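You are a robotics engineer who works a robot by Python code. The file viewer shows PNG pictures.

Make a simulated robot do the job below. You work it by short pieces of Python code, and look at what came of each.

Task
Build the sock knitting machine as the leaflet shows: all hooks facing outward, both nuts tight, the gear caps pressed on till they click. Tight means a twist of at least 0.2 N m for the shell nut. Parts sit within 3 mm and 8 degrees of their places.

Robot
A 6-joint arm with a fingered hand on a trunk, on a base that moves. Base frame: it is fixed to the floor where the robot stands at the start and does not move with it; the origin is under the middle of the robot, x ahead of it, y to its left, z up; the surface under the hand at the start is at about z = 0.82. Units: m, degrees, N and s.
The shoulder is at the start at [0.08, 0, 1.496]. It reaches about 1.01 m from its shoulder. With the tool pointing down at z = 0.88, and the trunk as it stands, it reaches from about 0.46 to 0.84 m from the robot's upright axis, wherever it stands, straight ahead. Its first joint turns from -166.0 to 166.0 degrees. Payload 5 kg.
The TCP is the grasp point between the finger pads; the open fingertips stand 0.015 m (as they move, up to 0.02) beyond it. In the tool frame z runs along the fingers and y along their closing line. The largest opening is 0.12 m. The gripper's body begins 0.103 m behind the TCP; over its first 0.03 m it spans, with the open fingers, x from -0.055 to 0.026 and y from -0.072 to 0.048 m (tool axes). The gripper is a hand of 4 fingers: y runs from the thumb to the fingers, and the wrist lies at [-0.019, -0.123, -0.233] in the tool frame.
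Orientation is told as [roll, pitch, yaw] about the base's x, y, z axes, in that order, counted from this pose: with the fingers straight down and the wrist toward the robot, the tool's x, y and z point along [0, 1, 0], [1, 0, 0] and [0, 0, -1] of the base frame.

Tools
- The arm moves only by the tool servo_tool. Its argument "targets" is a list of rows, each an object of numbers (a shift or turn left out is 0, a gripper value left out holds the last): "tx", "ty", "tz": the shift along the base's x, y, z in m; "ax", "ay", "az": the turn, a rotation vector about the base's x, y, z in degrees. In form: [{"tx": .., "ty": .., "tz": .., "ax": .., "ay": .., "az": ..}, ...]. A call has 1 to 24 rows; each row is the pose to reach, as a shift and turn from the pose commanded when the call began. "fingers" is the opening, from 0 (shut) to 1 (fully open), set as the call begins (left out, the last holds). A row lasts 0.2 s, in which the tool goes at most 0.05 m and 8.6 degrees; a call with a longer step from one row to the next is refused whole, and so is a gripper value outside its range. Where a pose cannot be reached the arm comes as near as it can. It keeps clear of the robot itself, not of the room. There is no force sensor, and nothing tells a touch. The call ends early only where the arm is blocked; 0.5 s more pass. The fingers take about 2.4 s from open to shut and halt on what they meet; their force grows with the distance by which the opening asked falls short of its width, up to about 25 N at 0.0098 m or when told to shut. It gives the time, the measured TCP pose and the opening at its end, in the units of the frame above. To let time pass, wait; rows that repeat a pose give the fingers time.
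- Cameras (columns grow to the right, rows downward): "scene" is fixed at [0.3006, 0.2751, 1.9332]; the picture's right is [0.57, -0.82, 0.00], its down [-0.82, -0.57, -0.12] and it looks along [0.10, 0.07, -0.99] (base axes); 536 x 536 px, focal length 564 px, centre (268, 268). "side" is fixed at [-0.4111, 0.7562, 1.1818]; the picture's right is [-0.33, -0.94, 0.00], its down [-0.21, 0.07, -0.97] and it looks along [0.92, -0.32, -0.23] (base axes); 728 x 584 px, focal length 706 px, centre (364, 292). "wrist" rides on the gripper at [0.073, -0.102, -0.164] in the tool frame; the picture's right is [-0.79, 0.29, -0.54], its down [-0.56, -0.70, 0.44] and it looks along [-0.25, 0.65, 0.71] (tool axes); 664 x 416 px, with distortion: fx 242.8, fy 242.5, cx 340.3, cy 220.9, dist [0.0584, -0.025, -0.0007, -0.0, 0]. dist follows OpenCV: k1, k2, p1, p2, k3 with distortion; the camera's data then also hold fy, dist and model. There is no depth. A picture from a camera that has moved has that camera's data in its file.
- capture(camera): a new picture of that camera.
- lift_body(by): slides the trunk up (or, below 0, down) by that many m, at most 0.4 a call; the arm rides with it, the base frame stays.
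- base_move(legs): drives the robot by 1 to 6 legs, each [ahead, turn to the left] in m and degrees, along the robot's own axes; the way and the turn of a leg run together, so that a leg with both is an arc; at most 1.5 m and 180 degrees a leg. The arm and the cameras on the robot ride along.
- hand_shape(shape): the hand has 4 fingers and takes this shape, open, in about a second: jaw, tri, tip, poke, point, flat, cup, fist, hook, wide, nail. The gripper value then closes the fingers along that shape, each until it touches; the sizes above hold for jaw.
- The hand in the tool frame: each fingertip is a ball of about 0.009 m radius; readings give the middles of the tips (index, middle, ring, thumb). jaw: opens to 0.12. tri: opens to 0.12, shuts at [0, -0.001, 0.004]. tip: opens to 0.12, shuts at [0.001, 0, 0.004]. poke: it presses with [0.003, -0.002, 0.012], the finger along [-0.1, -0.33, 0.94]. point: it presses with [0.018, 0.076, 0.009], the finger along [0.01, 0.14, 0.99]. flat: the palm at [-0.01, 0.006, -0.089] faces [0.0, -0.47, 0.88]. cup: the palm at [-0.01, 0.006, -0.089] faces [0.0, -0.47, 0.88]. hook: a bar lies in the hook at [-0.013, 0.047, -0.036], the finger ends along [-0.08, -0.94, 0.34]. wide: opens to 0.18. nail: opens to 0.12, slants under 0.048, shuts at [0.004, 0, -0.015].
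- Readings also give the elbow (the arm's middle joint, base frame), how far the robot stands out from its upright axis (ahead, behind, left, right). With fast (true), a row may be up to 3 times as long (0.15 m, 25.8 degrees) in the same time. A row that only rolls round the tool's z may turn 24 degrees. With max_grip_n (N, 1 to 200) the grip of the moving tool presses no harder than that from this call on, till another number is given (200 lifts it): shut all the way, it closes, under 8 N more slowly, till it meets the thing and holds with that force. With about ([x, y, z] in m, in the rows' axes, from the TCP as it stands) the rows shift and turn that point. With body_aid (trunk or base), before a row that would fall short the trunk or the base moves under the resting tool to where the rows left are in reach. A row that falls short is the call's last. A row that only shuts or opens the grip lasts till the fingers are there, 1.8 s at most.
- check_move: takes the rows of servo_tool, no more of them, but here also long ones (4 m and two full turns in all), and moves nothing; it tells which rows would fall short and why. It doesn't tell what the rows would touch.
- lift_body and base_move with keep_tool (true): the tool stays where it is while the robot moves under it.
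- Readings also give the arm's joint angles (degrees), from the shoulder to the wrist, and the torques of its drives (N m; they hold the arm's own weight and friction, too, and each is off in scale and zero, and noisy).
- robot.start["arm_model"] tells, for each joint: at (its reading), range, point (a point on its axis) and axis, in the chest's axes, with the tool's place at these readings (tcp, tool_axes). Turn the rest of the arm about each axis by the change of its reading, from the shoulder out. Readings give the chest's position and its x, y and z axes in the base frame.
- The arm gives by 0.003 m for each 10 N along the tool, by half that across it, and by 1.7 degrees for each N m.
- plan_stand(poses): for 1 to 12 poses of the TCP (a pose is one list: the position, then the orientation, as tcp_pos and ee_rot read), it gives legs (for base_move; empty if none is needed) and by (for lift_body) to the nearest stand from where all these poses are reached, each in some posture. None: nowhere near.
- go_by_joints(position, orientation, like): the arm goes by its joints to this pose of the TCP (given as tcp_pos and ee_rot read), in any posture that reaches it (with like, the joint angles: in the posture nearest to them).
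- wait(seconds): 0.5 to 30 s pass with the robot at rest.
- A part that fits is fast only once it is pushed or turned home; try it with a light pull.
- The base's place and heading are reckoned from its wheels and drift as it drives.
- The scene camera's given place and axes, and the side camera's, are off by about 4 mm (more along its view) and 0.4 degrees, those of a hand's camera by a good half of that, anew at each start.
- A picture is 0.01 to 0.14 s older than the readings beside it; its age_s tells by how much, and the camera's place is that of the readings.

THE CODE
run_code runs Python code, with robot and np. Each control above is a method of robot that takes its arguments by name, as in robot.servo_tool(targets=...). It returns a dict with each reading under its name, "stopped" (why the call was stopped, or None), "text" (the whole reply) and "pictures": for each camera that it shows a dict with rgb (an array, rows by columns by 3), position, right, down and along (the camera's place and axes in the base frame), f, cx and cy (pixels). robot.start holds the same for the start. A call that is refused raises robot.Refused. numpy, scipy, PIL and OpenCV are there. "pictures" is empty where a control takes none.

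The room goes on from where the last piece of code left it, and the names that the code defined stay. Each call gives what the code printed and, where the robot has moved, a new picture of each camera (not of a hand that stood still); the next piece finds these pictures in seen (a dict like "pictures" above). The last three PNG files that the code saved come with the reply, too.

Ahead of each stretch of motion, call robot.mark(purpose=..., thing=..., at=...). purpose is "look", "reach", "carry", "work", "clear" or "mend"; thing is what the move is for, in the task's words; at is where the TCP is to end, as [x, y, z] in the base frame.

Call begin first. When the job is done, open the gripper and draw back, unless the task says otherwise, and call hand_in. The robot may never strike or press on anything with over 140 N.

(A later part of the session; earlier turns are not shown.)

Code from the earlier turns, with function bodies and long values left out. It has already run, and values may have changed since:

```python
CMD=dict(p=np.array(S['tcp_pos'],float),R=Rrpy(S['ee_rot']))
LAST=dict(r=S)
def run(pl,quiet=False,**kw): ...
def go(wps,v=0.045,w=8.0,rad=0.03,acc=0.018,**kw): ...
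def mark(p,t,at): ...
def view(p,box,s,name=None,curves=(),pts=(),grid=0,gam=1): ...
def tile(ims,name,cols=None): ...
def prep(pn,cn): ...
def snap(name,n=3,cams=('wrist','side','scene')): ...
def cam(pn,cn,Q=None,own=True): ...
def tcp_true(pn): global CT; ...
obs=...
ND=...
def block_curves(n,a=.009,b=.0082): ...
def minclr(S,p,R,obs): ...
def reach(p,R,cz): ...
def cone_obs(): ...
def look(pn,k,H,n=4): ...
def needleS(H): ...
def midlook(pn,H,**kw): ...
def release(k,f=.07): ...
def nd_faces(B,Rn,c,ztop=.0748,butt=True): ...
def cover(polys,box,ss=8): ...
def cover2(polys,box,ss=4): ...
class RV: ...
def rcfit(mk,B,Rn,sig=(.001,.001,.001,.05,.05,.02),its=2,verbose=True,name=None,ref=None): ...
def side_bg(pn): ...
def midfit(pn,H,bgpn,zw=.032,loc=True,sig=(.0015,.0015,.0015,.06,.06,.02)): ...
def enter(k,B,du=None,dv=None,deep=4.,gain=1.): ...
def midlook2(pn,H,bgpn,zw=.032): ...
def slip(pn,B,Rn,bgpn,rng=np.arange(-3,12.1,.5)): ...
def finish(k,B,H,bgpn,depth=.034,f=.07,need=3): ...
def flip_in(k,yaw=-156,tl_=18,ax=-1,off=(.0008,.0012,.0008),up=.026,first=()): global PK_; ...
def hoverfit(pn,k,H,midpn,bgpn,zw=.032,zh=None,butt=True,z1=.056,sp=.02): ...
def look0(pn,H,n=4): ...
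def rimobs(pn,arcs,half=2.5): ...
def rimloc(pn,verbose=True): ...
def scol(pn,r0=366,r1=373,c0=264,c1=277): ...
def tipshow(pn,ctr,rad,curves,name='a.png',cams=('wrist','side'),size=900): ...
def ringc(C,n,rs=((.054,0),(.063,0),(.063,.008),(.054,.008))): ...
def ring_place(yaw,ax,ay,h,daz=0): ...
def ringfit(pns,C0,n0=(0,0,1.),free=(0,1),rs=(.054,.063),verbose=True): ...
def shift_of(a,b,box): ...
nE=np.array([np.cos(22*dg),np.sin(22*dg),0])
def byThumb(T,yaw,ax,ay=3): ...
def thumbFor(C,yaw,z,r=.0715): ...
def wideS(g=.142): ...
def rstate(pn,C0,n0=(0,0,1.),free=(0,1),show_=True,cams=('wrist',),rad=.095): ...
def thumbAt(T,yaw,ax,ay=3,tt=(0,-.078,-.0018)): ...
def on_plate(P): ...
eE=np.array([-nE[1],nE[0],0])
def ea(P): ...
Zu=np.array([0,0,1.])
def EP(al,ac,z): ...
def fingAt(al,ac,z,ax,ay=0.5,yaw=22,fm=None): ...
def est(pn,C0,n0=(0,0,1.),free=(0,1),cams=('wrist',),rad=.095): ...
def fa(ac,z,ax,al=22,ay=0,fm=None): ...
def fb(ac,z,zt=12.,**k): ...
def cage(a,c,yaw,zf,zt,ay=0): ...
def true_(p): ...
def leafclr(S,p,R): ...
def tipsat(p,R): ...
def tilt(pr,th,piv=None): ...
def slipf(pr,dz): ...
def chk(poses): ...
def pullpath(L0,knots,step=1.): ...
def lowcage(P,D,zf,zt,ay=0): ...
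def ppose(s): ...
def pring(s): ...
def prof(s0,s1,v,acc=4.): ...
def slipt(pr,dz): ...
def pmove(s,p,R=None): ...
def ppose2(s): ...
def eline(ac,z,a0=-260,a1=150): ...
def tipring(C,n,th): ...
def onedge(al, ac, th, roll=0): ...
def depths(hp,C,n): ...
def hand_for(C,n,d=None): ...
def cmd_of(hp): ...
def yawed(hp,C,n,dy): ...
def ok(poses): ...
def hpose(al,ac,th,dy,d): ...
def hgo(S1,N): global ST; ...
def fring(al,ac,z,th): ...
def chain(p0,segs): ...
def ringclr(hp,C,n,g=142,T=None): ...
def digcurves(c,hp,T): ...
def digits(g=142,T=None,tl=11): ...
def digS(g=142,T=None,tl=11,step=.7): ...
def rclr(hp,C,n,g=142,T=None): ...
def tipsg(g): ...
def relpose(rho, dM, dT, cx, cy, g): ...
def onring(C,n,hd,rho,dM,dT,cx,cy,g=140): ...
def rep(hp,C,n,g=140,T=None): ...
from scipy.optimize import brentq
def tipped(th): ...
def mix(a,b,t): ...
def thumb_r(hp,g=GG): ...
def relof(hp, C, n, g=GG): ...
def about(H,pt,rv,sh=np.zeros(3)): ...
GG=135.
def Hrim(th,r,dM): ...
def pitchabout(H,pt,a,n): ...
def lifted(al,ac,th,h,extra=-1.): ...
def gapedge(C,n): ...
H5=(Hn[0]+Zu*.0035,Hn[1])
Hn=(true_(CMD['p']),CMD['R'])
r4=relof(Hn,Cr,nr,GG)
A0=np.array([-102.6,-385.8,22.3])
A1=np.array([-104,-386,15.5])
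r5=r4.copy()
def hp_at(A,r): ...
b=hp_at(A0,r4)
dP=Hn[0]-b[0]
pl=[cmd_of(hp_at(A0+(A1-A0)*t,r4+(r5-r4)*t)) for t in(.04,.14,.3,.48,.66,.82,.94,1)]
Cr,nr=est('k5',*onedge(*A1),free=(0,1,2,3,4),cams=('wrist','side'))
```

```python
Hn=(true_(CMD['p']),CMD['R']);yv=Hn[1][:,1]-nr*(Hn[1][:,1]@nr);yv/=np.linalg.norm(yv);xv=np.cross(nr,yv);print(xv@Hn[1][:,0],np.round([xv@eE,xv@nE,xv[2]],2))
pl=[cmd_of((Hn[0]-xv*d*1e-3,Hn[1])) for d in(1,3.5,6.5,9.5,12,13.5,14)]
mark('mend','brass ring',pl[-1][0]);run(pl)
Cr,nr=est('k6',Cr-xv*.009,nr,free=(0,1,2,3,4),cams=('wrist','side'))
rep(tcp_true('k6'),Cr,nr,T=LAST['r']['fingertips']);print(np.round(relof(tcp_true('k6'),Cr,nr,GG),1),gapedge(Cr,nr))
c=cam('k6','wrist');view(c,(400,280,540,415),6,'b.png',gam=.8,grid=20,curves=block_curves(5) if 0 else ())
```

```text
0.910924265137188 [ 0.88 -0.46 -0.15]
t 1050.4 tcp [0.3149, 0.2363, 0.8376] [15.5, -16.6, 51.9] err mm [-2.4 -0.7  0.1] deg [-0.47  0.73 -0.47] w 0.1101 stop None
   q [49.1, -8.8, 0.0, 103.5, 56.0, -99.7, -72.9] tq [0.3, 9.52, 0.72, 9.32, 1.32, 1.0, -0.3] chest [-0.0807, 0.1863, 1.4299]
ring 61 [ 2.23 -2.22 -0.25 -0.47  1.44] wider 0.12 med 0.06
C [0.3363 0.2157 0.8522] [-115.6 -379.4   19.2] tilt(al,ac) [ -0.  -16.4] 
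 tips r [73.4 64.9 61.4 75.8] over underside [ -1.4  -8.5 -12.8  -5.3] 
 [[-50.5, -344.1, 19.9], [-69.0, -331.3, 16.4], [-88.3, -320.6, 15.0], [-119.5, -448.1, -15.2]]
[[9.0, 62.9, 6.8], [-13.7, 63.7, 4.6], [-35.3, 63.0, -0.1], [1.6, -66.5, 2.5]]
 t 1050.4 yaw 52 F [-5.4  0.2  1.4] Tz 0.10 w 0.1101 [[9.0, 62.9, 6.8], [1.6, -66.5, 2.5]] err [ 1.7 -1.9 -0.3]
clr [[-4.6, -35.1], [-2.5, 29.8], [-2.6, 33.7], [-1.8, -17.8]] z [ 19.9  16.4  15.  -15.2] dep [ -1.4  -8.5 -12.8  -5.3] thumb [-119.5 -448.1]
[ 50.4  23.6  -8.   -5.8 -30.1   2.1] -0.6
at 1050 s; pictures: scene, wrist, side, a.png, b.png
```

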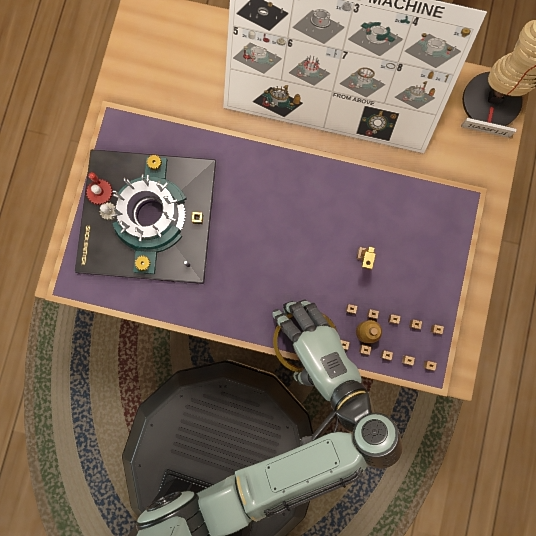

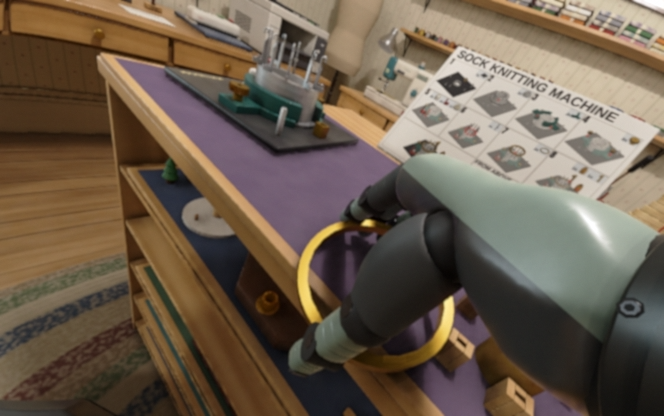

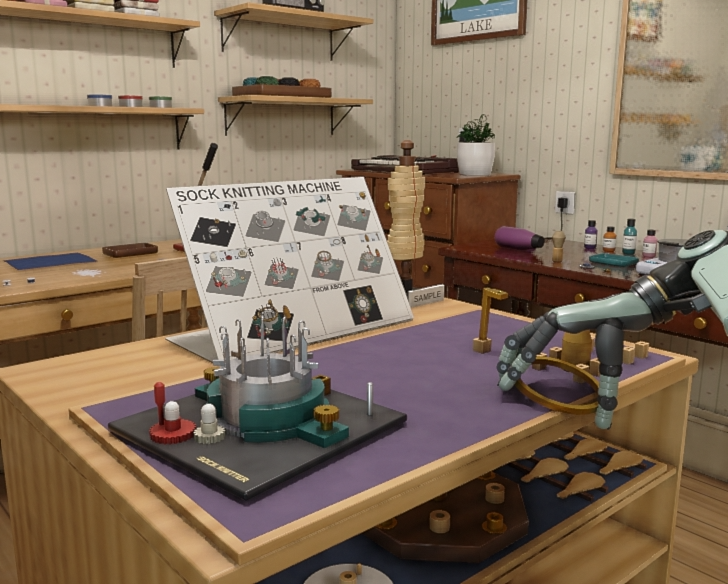

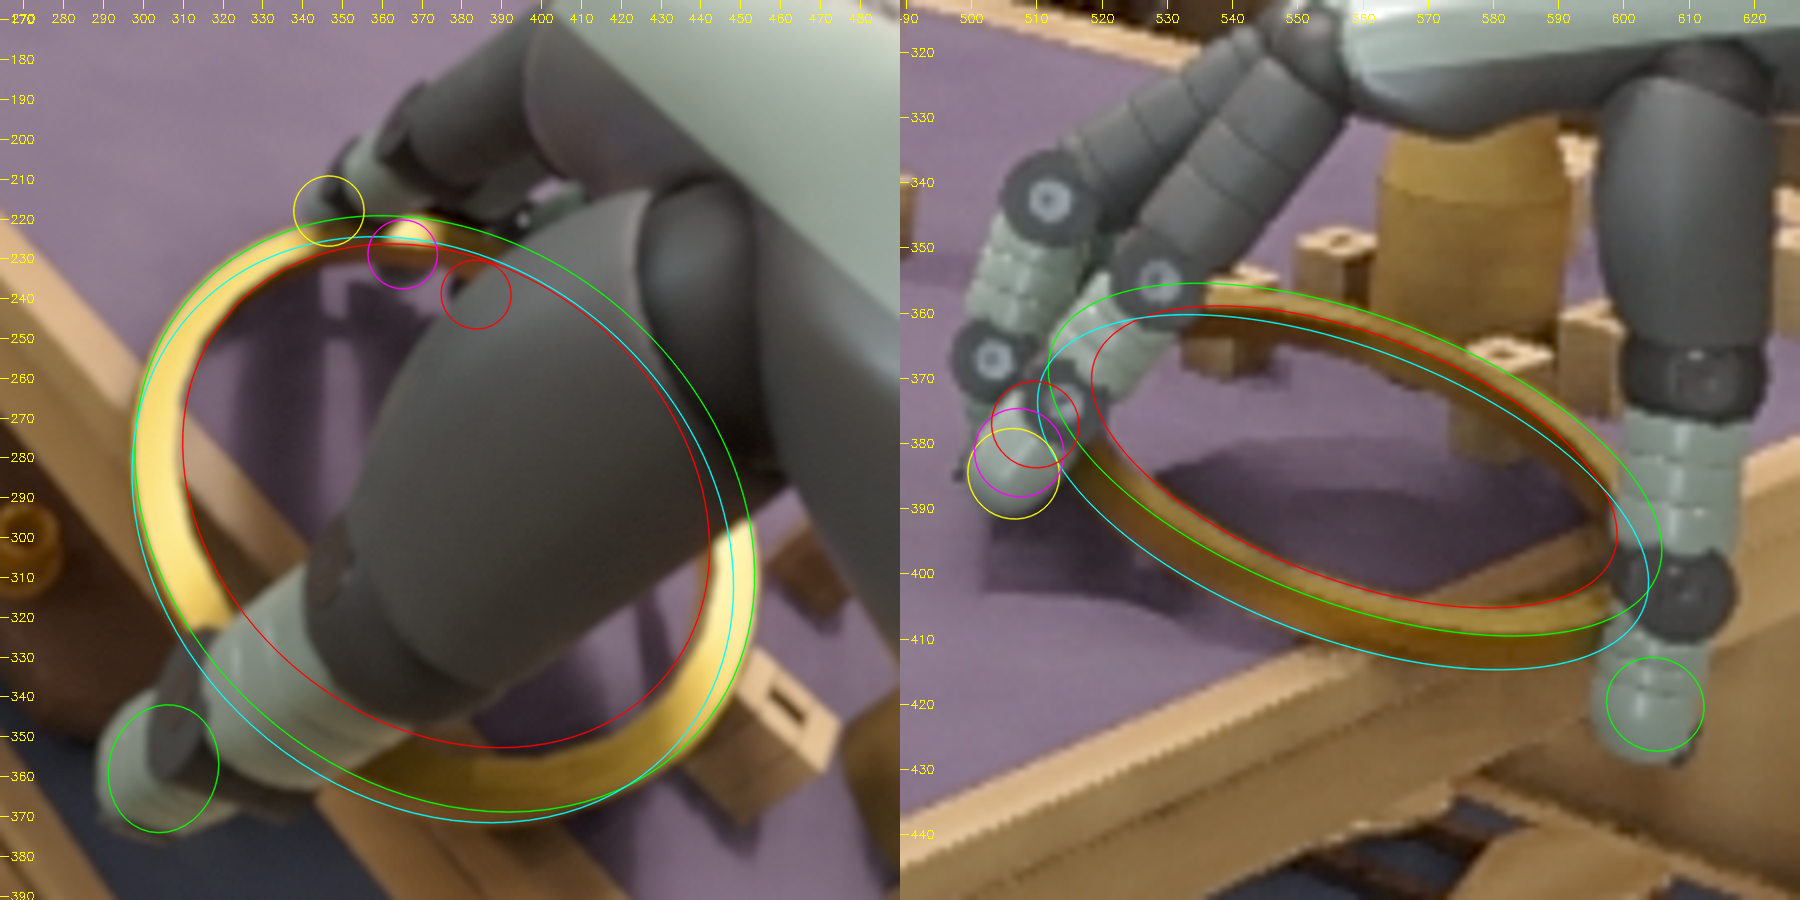

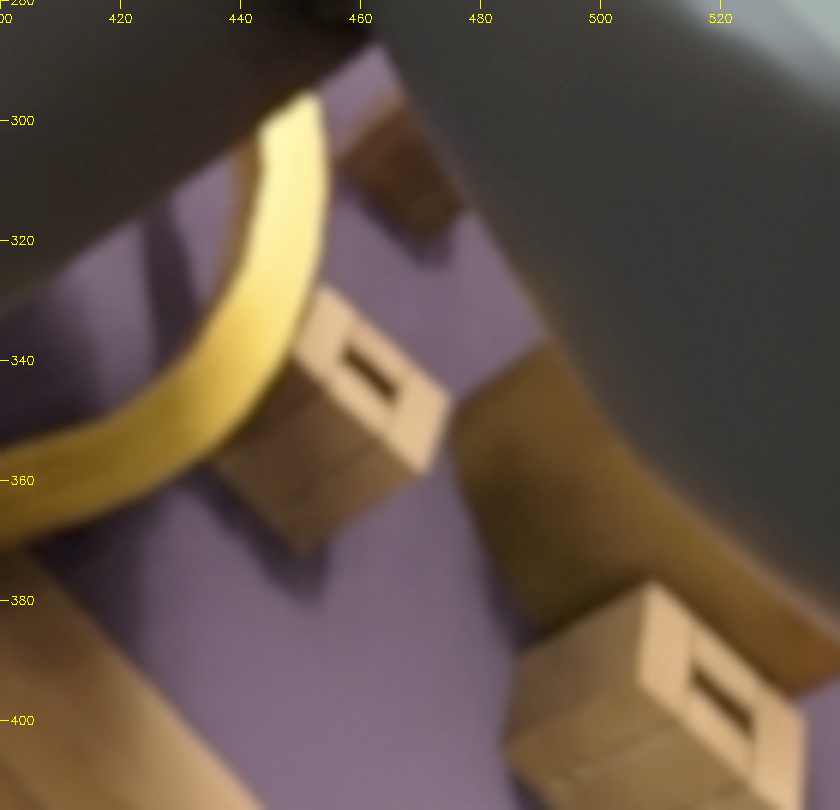

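```python
Hn=(true_(CMD['p']),CMD['R'])
pl=[cmd_of((Hn[0]-xv*d*1e-3,Hn[1])) for d in(.7,1.8,3,4.2,5.4,6.4,7)]
mark('mend','brass ring',pl[-1][0]);run(pl,max_grip_n=2.5)
Cr,nr=est('k7',Cr,nr,free=(0,1,2,3,4),cams=('wrist','side'))
rep(tcp_true('k7'),Cr,nr,T=LAST['r']['fingertips']);print(np.round(relof(tcp_true('k7'),Cr,nr,GG),1),gapedge(Cr,nr))
```

```text
t 1052.0 tcp [0.3183, 0.2313, 0.8379] [15.4, -16.8, 52.2] err mm [-4.3 -1.2 -0.6] deg [-0.37  0.53 -0.19] w 0.111 stop None
   q [49.1, -8.0, 0.0, 102.8, 55.9, -100.0, -72.9] tq [1.82, 13.31, 1.11, 10.53, 1.16, 2.24, -0.36] chest [-0.0804, 0.1873, 1.4317]
ring 65 [ 0.22 -0.06 -0.77 -0.55  1.4 ] wider -0.17 med 0.09
C [0.3365 0.2156 0.8514] [-115.7 -379.2   18.4] tilt(al,ac) [ -0. -15.] 
 tips r [73.8 66.2 65.6 74.6] over underside [  0.3  -8.7 -12.2  -7.9] 
 [[-51.7, -341.7, 20.7], [-71.5, -327.3, 15.2], [-89.8, -315.8, 14.7], [-120.6, -446.9, -16.3]]
[[10.6, 63.5, 5.8], [-14.4, 64.3, 5.1], [-35.4, 64.9, 0.0], [4.4, -67.4, 3.2]]
 t 1052.0 yaw 52 F [-9.9 -0.6 -1.5] Tz -0.08 w 0.111 [[10.6, 63.5, 5.8], [4.4, -67.4, 3.2]] err [ 2.7 -3.6  0.3]
clr [[-3.4, -33.0], [-1.2, 25.4], [0.5, 32.0], [-3.2, -17.2]] z [ 20.7  15.2  14.7 -16.3] dep [  0.3  -8.7 -12.2  -7.9] thumb [-120.6 -446.9]
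[ 50.8  23.   -7.4  -8.7 -26.3   0.4] -0.4
at 1052 s; pictures: scene, wrist, side, a.png
```

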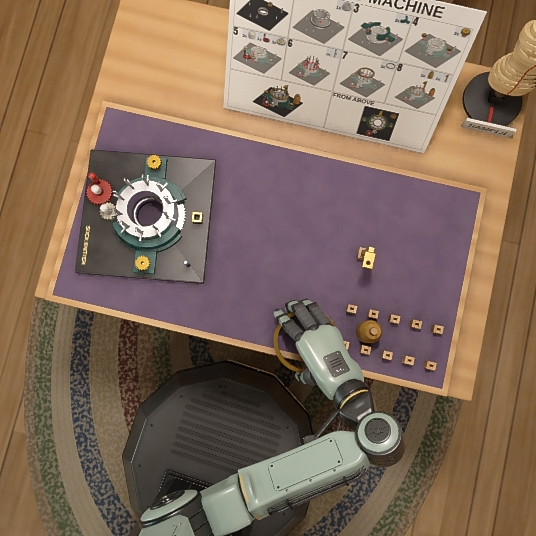

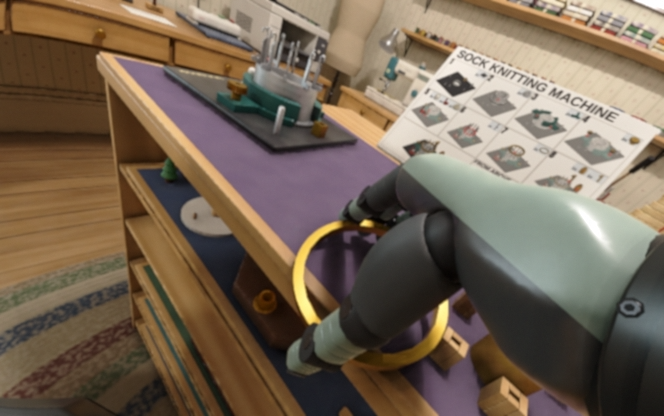

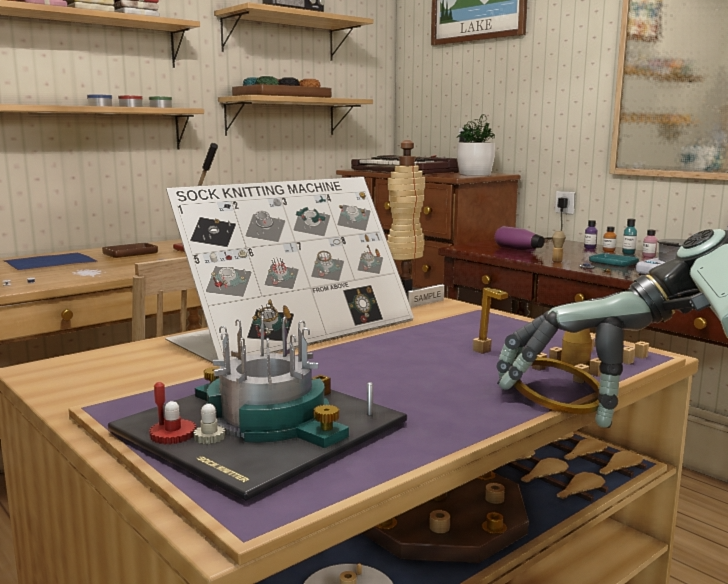

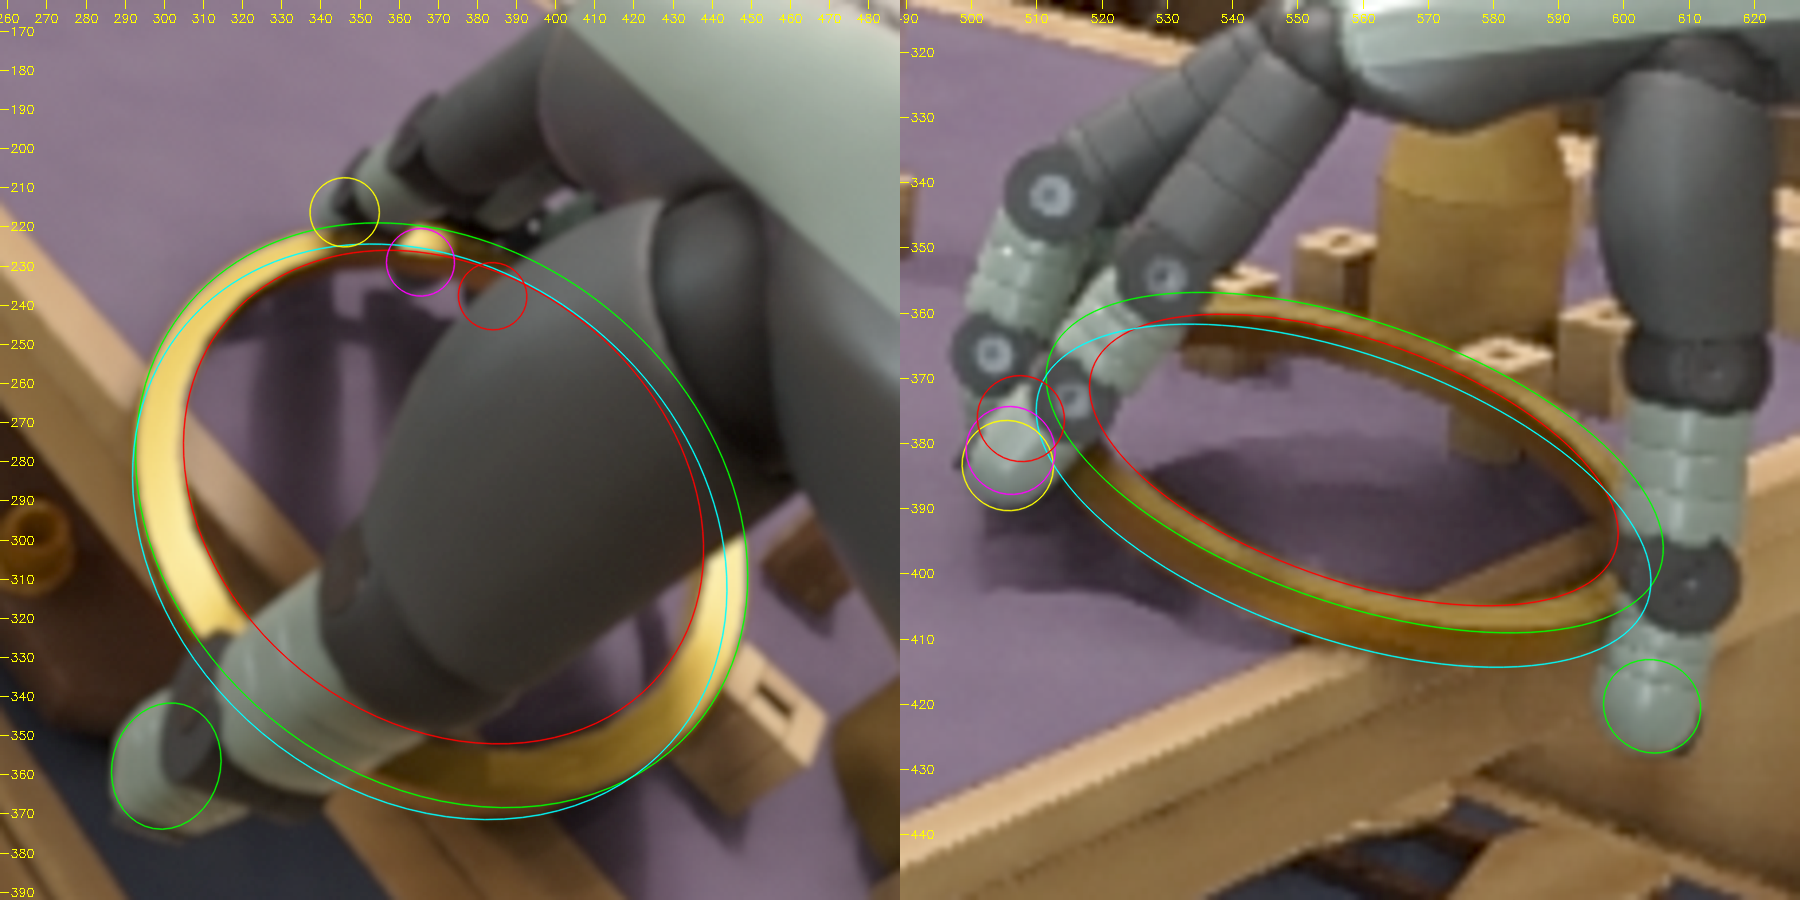

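```python
Hn=(true_(CMD['p']),CMD['R'])
pl=[cmd_of((Hn[0]-xv*d*1e-3,Hn[1])) for d in(0,.5,1.5,3,4.5,5.5,6)]
mark('mend','brass ring',pl[-1][0]);run(pl,fingers=.665,max_grip_n=4)
Cr,nr=est('k8',Cr,nr,free=(0,1,2,3,4),cams=('wrist','side'))
rep(tcp_true('k8'),Cr,nr,T=LAST['r']['fingertips']);print(np.round(relof(tcp_true('k8'),Cr,nr,GG),1),gapedge(Cr,nr))
```

```text
t 1054.4 tcp [0.3275, 0.2273, 0.8396] [15.3, -17.2, 52.1] err mm [ 0.4 -1.4  0.2] deg [-0.11  0.21 -0.32] w 0.1187 stop None
   q [49.4, -6.8, 0.0, 101.7, 56.2, -100.0, -73.2] tq [-0.07, 8.65, 0.83, 9.73, 2.12, -0.04, 0.17] chest [-0.0791, 0.1861, 1.4316]
ring 59 [ 5.33  1.21 -6.28 -6.77  9.6 ] wider -0.7 med 0.24
C [0.3419 0.2169 0.8451] [-116.6 -373.8   12.1] tilt(al,ac) [ 2.6 -3.7] 
 tips r [68.3 66.7 70.7 72.9] over underside [ 20.4  12.6  11.  -15.6] 
 [[-61.3, -333.8, 24.7], [-79.7, -318.4, 18.7], [-97.4, -306.0, 18.7], [-134.4, -443.1, -15.2]]
[[10.4, 66.3, 4.6], [-14.2, 68.4, 5.0], [-35.1, 70.2, -0.2], [2.2, -70.9, 2.0]]
 t 1054.4 yaw 52 F [ 0.3  0.5 -1.9] Tz -0.24 w 0.1187 [[10.4, 66.3, 4.6], [2.2, -70.9, 2.0]] err [-1.  -0.8 -0.7]
clr [[5.4, -65.4], [-2.1, -48.6], [0.3, -20.6], [-1.0, -8.9]] z [ 24.7  18.7  18.7 -15.2] dep [ 20.4  12.6  11.  -15.6] thumb [-134.4 -443.1]
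[ 50.9  19.7  13.3 -15.7 -16.9   2. ] -0.7
at 1054 s; pictures: scene, wrist, side, a.png
```

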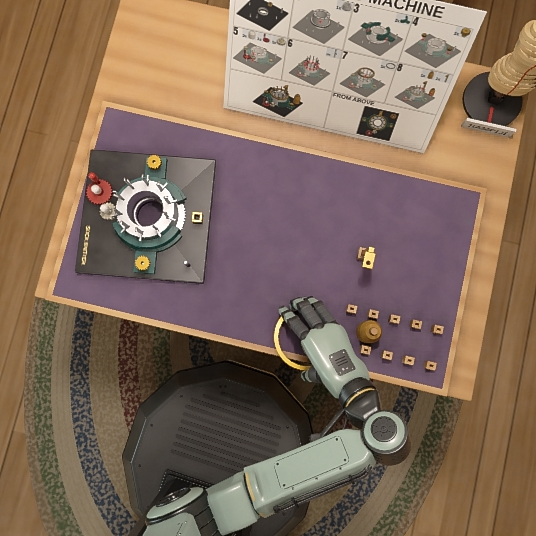

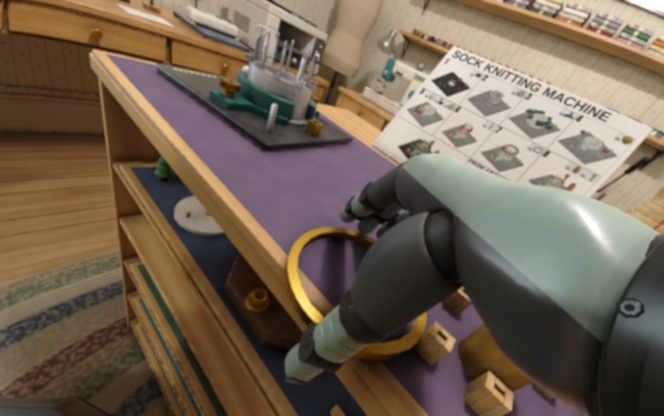

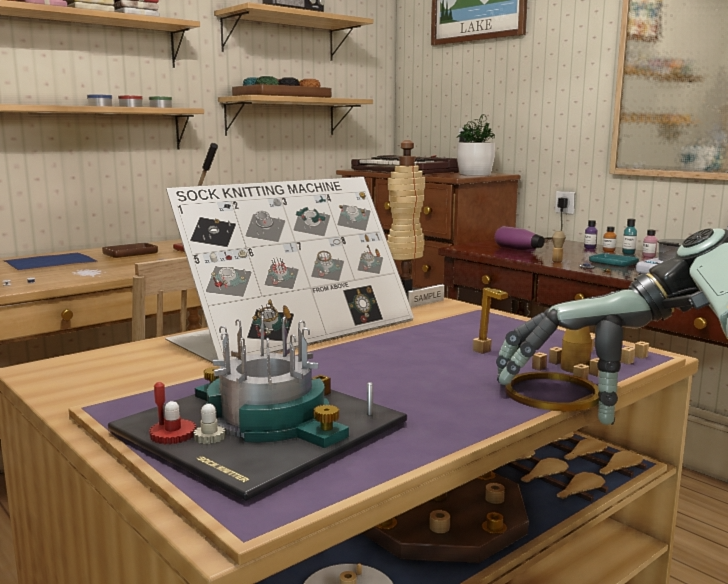

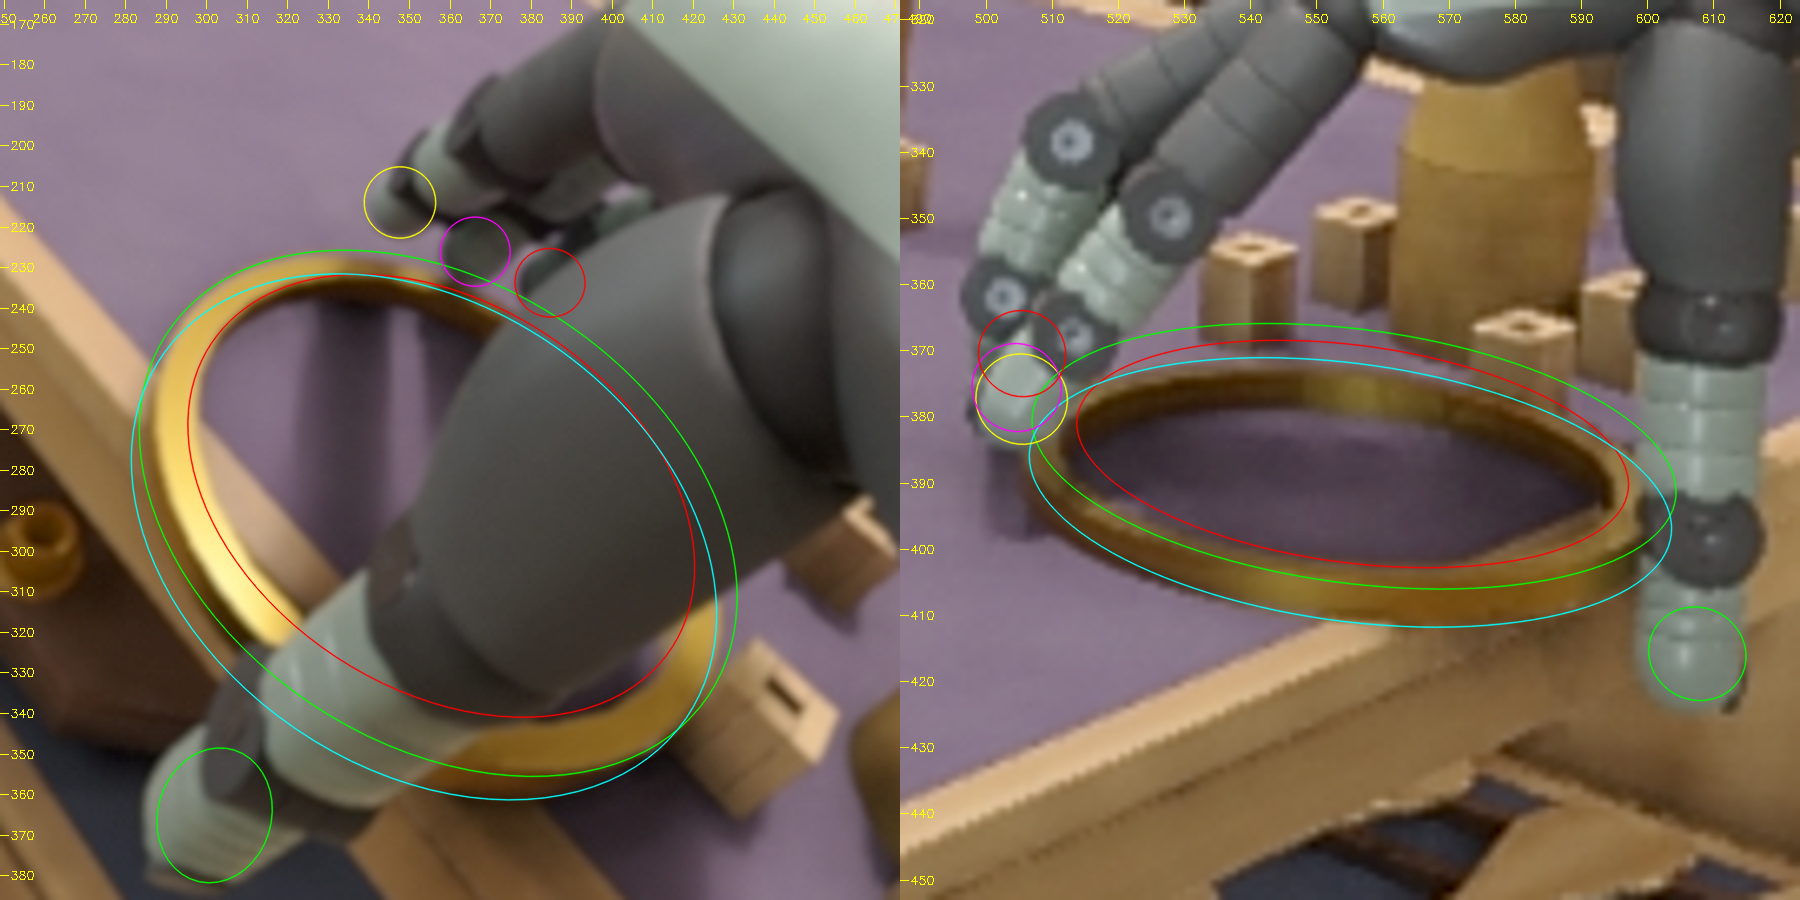

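```python
Cr,nr=est('m0',EP(-114.5,-376,8),(0,0,1.),free=(0,1),cams=('wrist','side'))
Ca=Cr.copy();GG=146.;hd=30
Hn=(true_(CMD['p']),CMD['R']);print(np.round(relof(Hn,Ca,Zu,GG),1))
Cb=EP(ea(Ca)[0]-3,-410,8)
def cyfor(C,n,hd,rho,dM,dT,cx,dig,clr,g=None):
    g=g or GG;return brentq(lambda c:rclr(onring(C,n,hd,rho,dM,dT,cx,c,g),C,n,g)[dig,0]-clr,-9 if dig==3 else -12,12 if dig==3 else 5.5)
P0=onring(Ca,Zu,hd,10,10.5,0,-23,-.5,GG);P1=onring(Cb,Zu,hd,10,10.5,0,-23,cyfor(Cb,Zu,hd,10,10.5,0,-23,1,-1.9),GG)
rep(Hn,Ca,Zu,140)
for t in(.25,.5,.75): rep(mix(Hn,P0,t),Ca,Zu,GG)
rep(P0,Ca,Zu,GG);rep(P1,Cb,Zu,GG)
T0=onring(Cb,Zu,hd,24,17.5,-1,-10,cyfor(Cb,Zu,hd,24,17.5,-1,-10,3,-1),GG);rep(T0,Cb,Zu,GG)
T1=onring(*tipped(20),hd,26,-7,0,-10,cyfor(*tipped(20),hd,26,-7,0,-10,3,-4),GG);rep(T1,*tipped(20),GG)
L=[cmd_of(x) for x in(P0,P1,T0,T1)];print(ok(L),[np.round(reach(*c,1.431)[1]).tolist() for c in L])
```

```text
ring 91 [5.56 0.66 0.   0.   0.  ] wider -0.36 med 0.13
C [0.3446 0.2186 0.841 ] [-116.  -370.6    8. ] tilt(al,ac) [0. 0.] 
 tips r [66.  63.5 67.2 74.8] over underside [ 24.7  18.7  18.7 -15.2] 
 [[-61.3, -333.8, 24.7], [-79.7, -318.4, 18.7], [-97.4, -306.0, 18.7], [-134.4, -443.1, -15.2]]
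[[10.4, 66.3, 4.6], [-14.2, 68.4, 5.0], [-35.1, 70.2, -0.2], [2.2, -70.9, 2.0]]
 t 1054.4 yaw 52 F [ 0.3  0.5 -1.9] Tz -0.24 w 0.1187 [[10.4, 66.3, 4.6], [2.2, -70.9, 2.0]] err [-1.  -0.8 -0.7]
[ 52.5  15.2  20.5 -18.1 -18.8   4.9]
clr [[10.3, -73.2], [3.4, -80.9], [2.3, -67.1], [1.1, -5.2]] z [ 25.8  19.6  17.8 -17.2] dep [ 25.8  19.6  17.8 -17.2] thumb [-135.3 -441.6]
clr [[10.6, -55.9], [3.7, -54.2], [3.8, -42.6], [2.7, -7.1]] z [ 23.7  17.7  16.2 -13.4] dep [ 23.7  17.7  16.2 -13.4] thumb [-129.  -445.5]
clr [[9.9, -44.1], [3.1, -38.2], [3.8, -29.7], [2.0, -4.3]] z [20.7 15.1 14.  -8.8] dep [20.7 15.1 14.  -8.8] thumb [-120.7 -446.2]
clr [[9.9, -32.6], [3.3, -23.7], [4.0, -19.5], [1.5, -6.8]] z [17.8 12.7 12.1 -4.3] dep [17.8 12.7 12.1 -4.3] thumb [-111.9 -446. ]
clr [[10.1, -30.9], [3.8, -12.0], [4.2, -12.1], [1.8, -7.9]] z [15.  10.5 10.6  0. ] dep [15.  10.5 10.6 -0. ] thumb [-102.8 -445.1]
clr [[5.4, -30.9], [-1.9, -23.0], [-1.4, -22.4], [7.4, -9.9]] z [15.  10.5 10.6  0. ] dep [15.  10.5 10.6 -0. ] thumb [-106.7 -490.4]
clr [[13.9, -58.8], [6.1, -41.2], [7.5, -15.7], [-1.0, -4.0]] z [27.  17.5 12.3 -1. ] dep [27.  17.5 12.3 -1. ] thumb [-118.1 -482.4]
clr [[2.9, -30.7], [6.7, 27.7], [12.8, 36.3], [-4.0, -18.3]] z [ 31.   22.3  17.6 -21.2] dep [  3.4  -7.  -13.    0. ] thumb [-117.9 -477.2]
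would fall short: row 2 (row 2: the arm would meet the robot's body; short by 0.039 m and 0.0 degrees; another posture of the arm reaches the last pos [[39.0, -17.0, 0.0, 118.0, 39.0, -80.0, -48.0], [47.0, -21.0, 0.0, 121.0, 41.0, -84.0, -55.0], [55.0, -13.0, 0.0, 110.0, 53.0, -96.0, -55.0], [60.0, -15.0, 0.0, 105.0, 61.0, -94.0, -67.0]]
at 1054 s; pictures: scene, wrist, side, a.png
```

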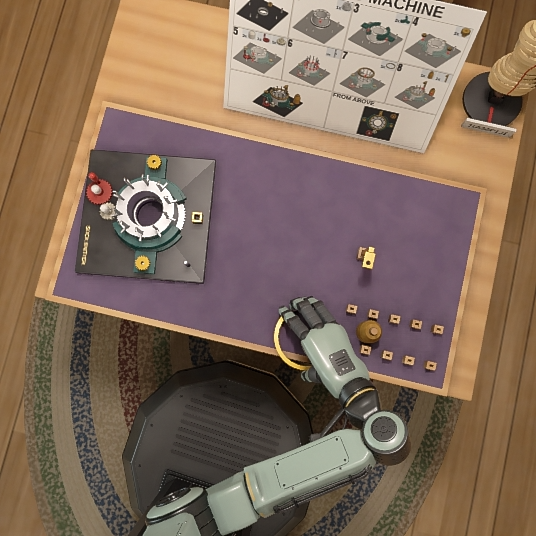

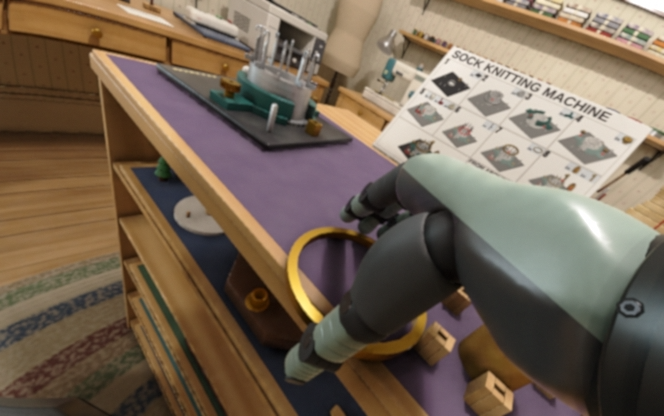

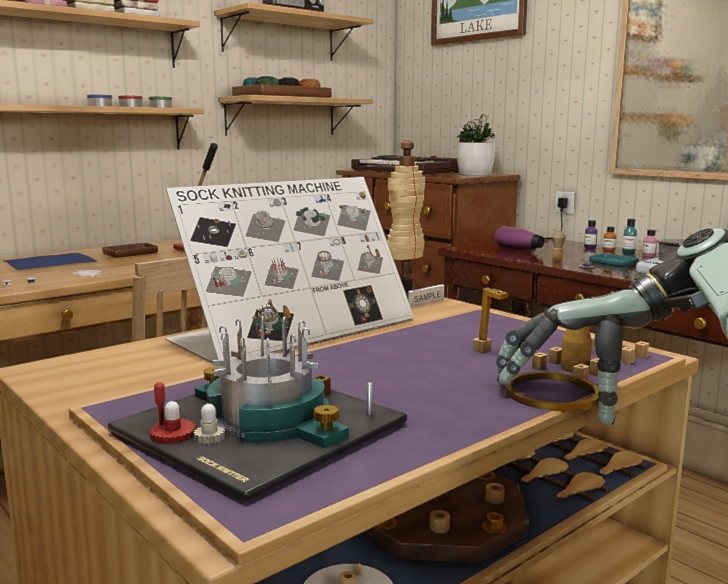

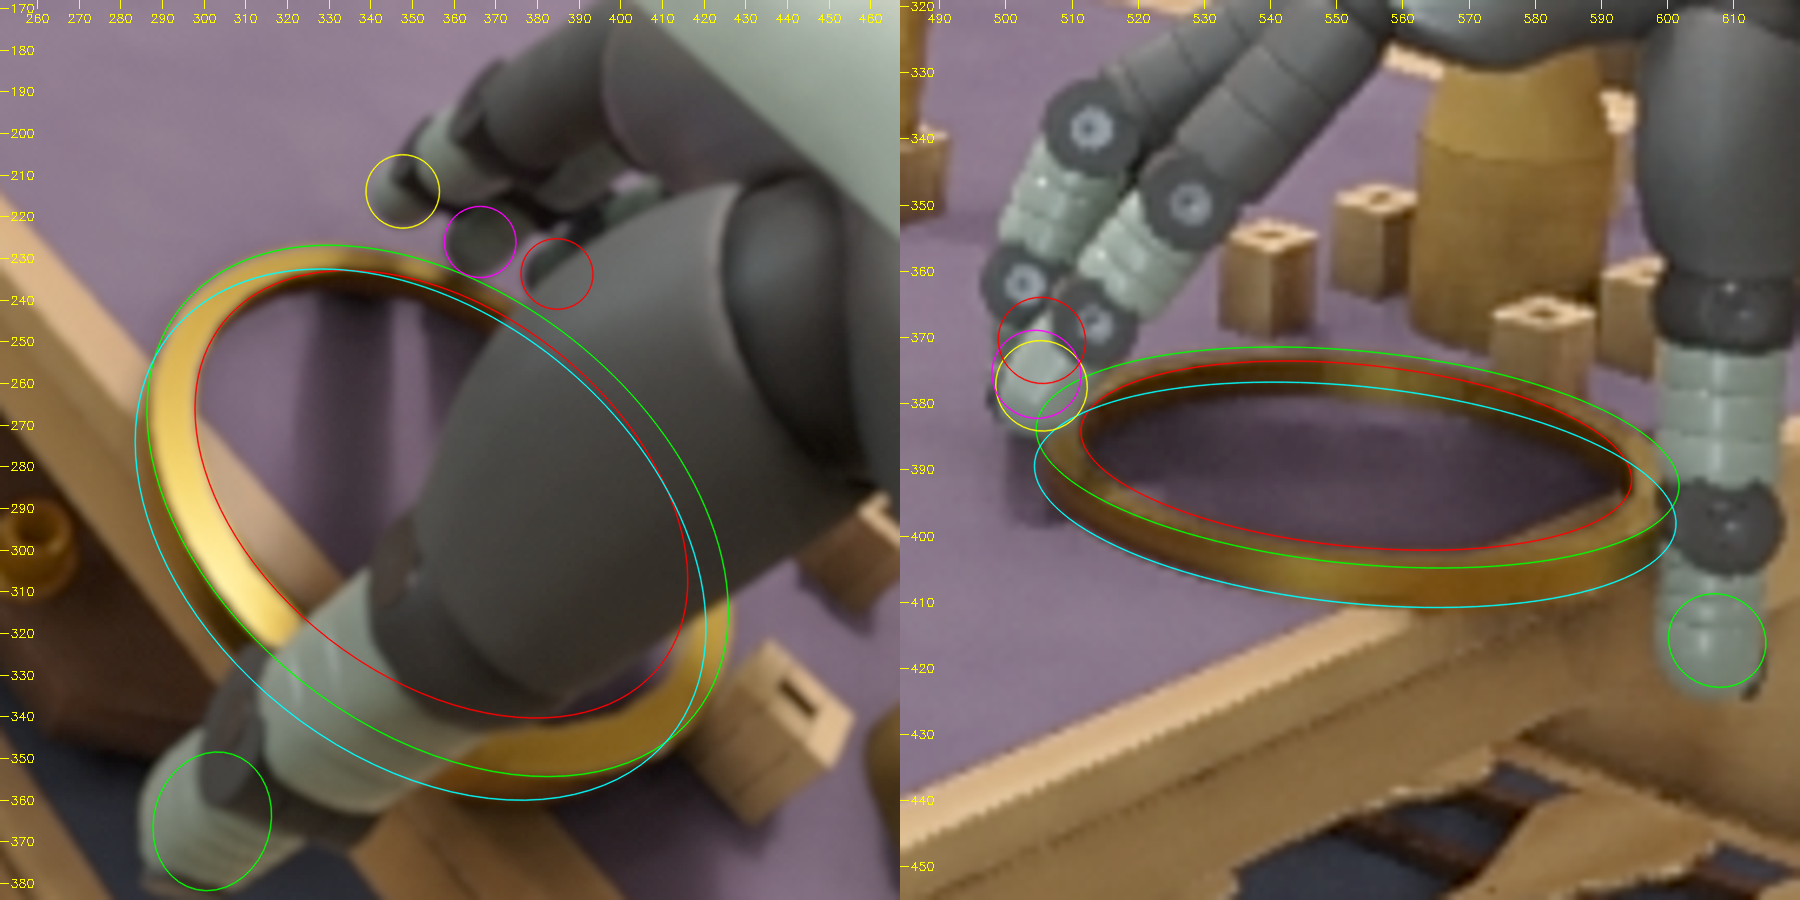

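```python
hd=40;Cb=EP(-117,-410,8)
P0=onring(Ca,Zu,hd,25,15.8,0,-11,-1.,GG);P1=onring(Cb,Zu,hd,25,15.8,0,-11,brentq(lambda c:rclr(onring(Cb,Zu,hd,25,15.8,0,-11,c,GG),Cb,Zu,GG)[2,0]+1.9,0,9),GG)
def azs(hp,C): Tt=hp[0]+tipsg(GG)@hp[1].T-C;return np.round(np.degrees(np.arctan2(Tt[:,1],Tt[:,0])),1)
for t in(.25,.5,.75): rep(mix(Hn,P0,t),Ca,Zu,GG)
rep(P0,Ca,Zu,GG);rep(P1,Cb,Zu,GG);print(azs(P1,Cb),np.round(relof(P1,Cb,Zu,GG),1))
T0=onring(Cb,Zu,hd,23,16,-1,-13,cyfor(Cb,Zu,hd,23,16,-1,-13,3,-1),GG);rep(T0,Cb,Zu,GG)
T1=onring(*tipped(19),hd,26,-7,0,-12,cyfor(*tipped(19),hd,26,-7,0,-12,3,-4),GG);rep(T1,*tipped(19),GG)
L=[cmd_of(x) for x in(P0,P1,T0,T1)];print(ok(L),[np.round(reach(*c,1.431)[1]).tolist() for c in L])
def handclr(hp,g,obs):
    S=np.vstack(digS(g)+[np.array([[x,y,-.1,.016] for x in(-.045,-.02,.012) for y in(-.05,-.02,.01,.035)]),np.array([[.076,-.110,-.172,.02]])]);return minclr(S,hp[0],hp[1],obs)
obs=dict(cone_obs());obs.update({'b%d'%k:(ND[k][:2],.012,.855) for k in range(10)})
print([handclr(x,GG,obs) for x in(P0,P1,T0,T1)])
```

```text
Traceback (most recent call last):
  File "code507", line 2, in <module>
    P0=onring(Ca,Zu,hd,25,15.8,0,-11,-1.,GG);P1=onring(Cb,Zu,hd,25,15.8,0,-11,brentq(lambda c:rclr(onring(Cb,Zu,hd,25,15.8,0,-11,c,GG),Cb,Zu,GG)[2,0]+1.9,0,9),GG)
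                                                                              ~~~~~~^^^^^^^^^^^^^^^^^^^^^^^^^^^^^^^^^^^^^^^^^^^^^^^^^^^^^^^^^^^^^^^^^^^^^^^^^^
ValueError: f(a) and f(b) must have different signs
at 1054 s; pictures: none, as the robot has not moved
```

```python
for c in(0,3,6,8,10,12): print(c,np.round(rclr(onring(Cb,Zu,hd,25,15.8,0,-11,c,GG),Cb,Zu,GG)[:,0],1))
P1=onring(Cb,Zu,hd,25,15.8,0,-11,brentq(lambda c:rclr(onring(Cb,Zu,hd,25,15.8,0,-11,c,GG),Cb,Zu,GG)[2,0]+1.9,0,13),GG)
def azs(hp,C): Tt=hp[0]+tipsg(GG)@hp[1].T-C;return np.round(np.degrees(np.arctan2(Tt[:,1],Tt[:,0])),1)
for t in(.25,.5,.75): rep(mix(Hn,P0,t),Ca,Zu,GG)
rep(P0,Ca,Zu,GG);rep(P1,Cb,Zu,GG);print(azs(P1,Cb),np.round(relof(P1,Cb,Zu,GG),1))
T0=onring(Cb,Zu,hd,23,16,-1,-13,cyfor(Cb,Zu,hd,23,16,-1,-13,3,-1),GG);rep(T0,Cb,Zu,GG)
T1=onring(*tipped(19),hd,26,-7,0,-12,cyfor(*tipped(19),hd,26,-7,0,-12,3,-4),GG);rep(T1,*tipped(19),GG)
L=[cmd_of(x) for x in(P0,P1,T0,T1)];print(ok(L),[np.round(reach(*c,1.431)[1]).tolist() for c in L])
def handclr(hp,g,obs):
    S=np.vstack(digS(g)+[np.array([[x,y,-.1,.016] for x in(-.045,-.02,.012) for y in(-.05,-.02,.01,.035)]),np.array([[.076,-.110,-.172,.02]])]);return minclr(S,hp[0],hp[1],obs)
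obs=dict(cone_obs());obs.update({'b%d'%k:(ND[k][:2],.012,.855) for k in range(10)})
print([handclr(x,GG,obs) for x in(P0,P1,T0,T1)])
```

```text
0 [13.1  5.2  6.9 -0.8]
3 [11.6  2.9  4.1  2.1]
6 [10.5  1.   1.2  5.1]
8 [ 9.9  0.1 -0.6  7.1]
10 [ 9.6 -0.4 -2.4  9. ]
12 [ 9.4 -0.5 -4.1 11. ]
clr [[12.3, -65.1], [4.8, -61.5], [4.3, -43.4], [2.5, -6.5]] z [ 26.7  19.5  16.7 -13.9] dep [ 26.7  19.5  16.7 -13.9] thumb [-134.2 -443.9]
clr [[12.7, -62.2], [4.9, -52.4], [5.0, -29.9], [1.2, -1.7]] z [26.6 18.4 14.6 -9.4] dep [26.6 18.4 14.6 -9.4] thumb [-131.7 -443.4]
clr [[13.1, -58.3], [5.2, -42.6], [6.2, -17.9], [-0.4, -4.7]] z [26.2 17.2 12.4 -4.8] dep [26.2 17.2 12.4 -4.8] thumb [-129.1 -442.6]
clr [[13.7, -53.7], [6.0, -33.0], [7.8, -7.8], [-1.8, -6.4]] z [25.7 15.8 10.2  0. ] dep [25.7 15.8 10.2 -0. ] thumb [-126.4 -441.6]
clr [[9.6, -80.5], [-0.3, -78.8], [-1.9, -20.1], [8.5, -6.7]] z [25.7 15.8 10.2  0. ] dep [25.7 15.8 10.2 -0. ] thumb [-130.7 -490.9]
[  57.4   39.8   21.5 -148.4] [ 40.   25.   15.8   0.  -11.    9.5]
clr [[13.2, -53.1], [5.5, -35.4], [6.8, -12.0], [-1.0, -8.5]] z [25.2 16.  11.2 -1. ] dep [25.2 16.  11.2 -1. ] thumb [-125.8 -482.1]
clr [[3.4, -29.2], [6.9, 27.4], [12.5, 36.8], [-4.0, -18.3]] z [ 27.6  19.8  16.2 -20. ] dep [  3.4  -7.  -13.    0. ] thumb [-126.2 -477.2]
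every row is in reach [[47.0, -5.0, 0.0, 103.0, 52.0, -98.0, -55.0], [54.0, -9.0, 0.0, 106.0, 52.0, -104.0, -60.0], [53.0, -10.0, 0.0, 108.0, 52.0, -102.0, -60.0], [57.0, -12.0, 0.0, 104.0, 58.0, -99.0, -70.0]]
[('cone2', 18), ('cone2', 35), ('cone2', 37), ('cone2', 43)]
at 1054 s; pictures: scene, wrist, side
```

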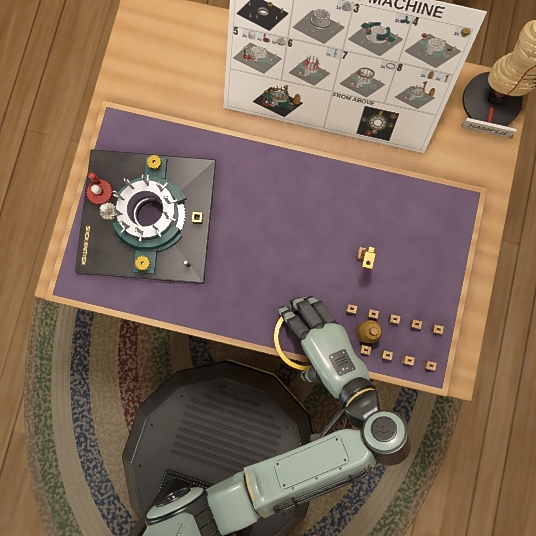

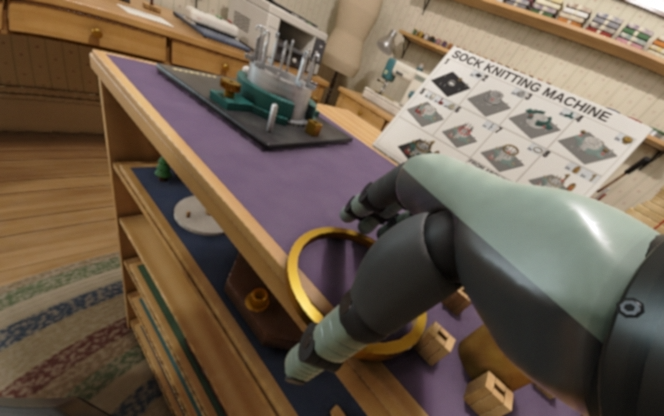

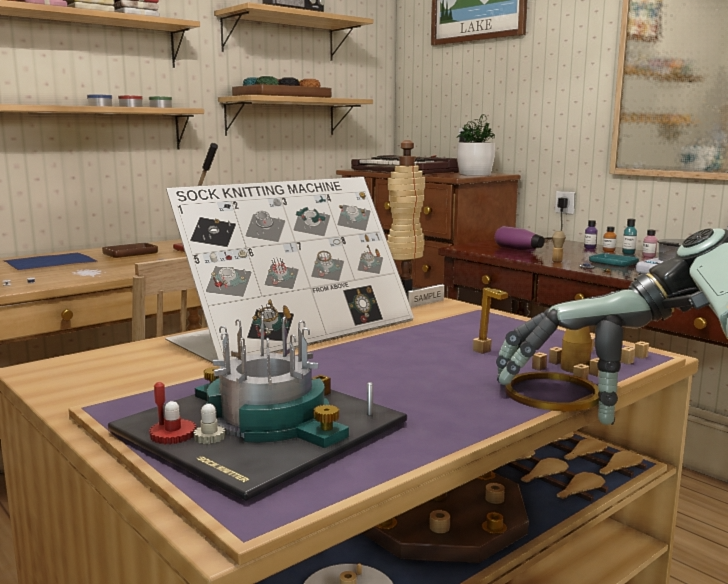

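```python
P0=onring(Ca,Zu,hd,25,16.3,0,-11,3.,GG)
Pm=(P1[0]+nE*.010+Zu*.0004,P1[1])
mark('mend','brass ring',cmd_of(Pm)[0])
go([(*cmd_of(P0),.004),(*cmd_of(Pm),.007)],w=3,rad=.002,acc=.002,fingers=.707,max_grip_n=8)
Cr,nr=est('m1',Cb+nE*.010,(0,0,1.),free=(0,1),cams=('wrist','side'))
rep(tcp_true('m1'),Cr,nr,T=LAST['r']['fingertips']);print(np.round(relof(tcp_true('m1'),Cr,nr,GG),1),np.round(relof((true_(CMD['p']),CMD['R']),Cr,nr,GG),1))
```

```text
t 1057.9 tcp [0.3036, 0.2094, 0.8463] [25.1, -9.1, 39.7] err mm [-0.2 -2.1 -1.4] deg [ 0.04  0.11 -0.28] w 0.1261 stop None
   q [53.1, -8.2, 0.0, 105.5, 52.3, -103.2, -58.7] tq [-0.36, 7.39, 1.09, 9.68, 1.73, -0.15, 0.15] chest [-0.0788, 0.1862, 1.4316]
ring 53 [19.92  7.6   0.    0.    0.  ] wider -0.92 med 0.13
C [0.3376 0.2142 0.841 ] [-117.4 -378.7    8. ] tilt(al,ac) [0. 0.] 
 tips r [ 46.8  42.   43.4 105.4] over underside [24.1 14.4  9.4  0. ] 
 [[-80.8, -349.6, 24.1], [-98.9, -341.0, 14.4], [-119.0, -335.3, 9.4], [-131.7, -483.1, 0.0]]
[[7.5, 71.9, 2.9], [-14.7, 73.1, 3.5], [-35.6, 71.6, -1.0], [-0.4, -72.8, 0.9]]
 t 1057.9 yaw 40 F [-0.1 -0.  -0.8] Tz -0.04 w 0.1261 [[7.5, 71.9, 2.9], [-0.4, -72.8, 0.9]] err [-1.8 -1.7  0.4]
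clr [[9.4, -65.8], [5.3, -28.2], [1.4, -34.3], [31.5, -7.4]] z [24.1 14.4  9.4  0. ] dep [24.1 14.4  9.4  0. ] thumb [-131.7 -483.1]
[ 39.7  25.2  14.2  -1.1 -18.   32.1] [ 40.   25.   16.2   0.4 -18.   29.6]
at 1058 s; pictures: scene, wrist, side, a.png
```

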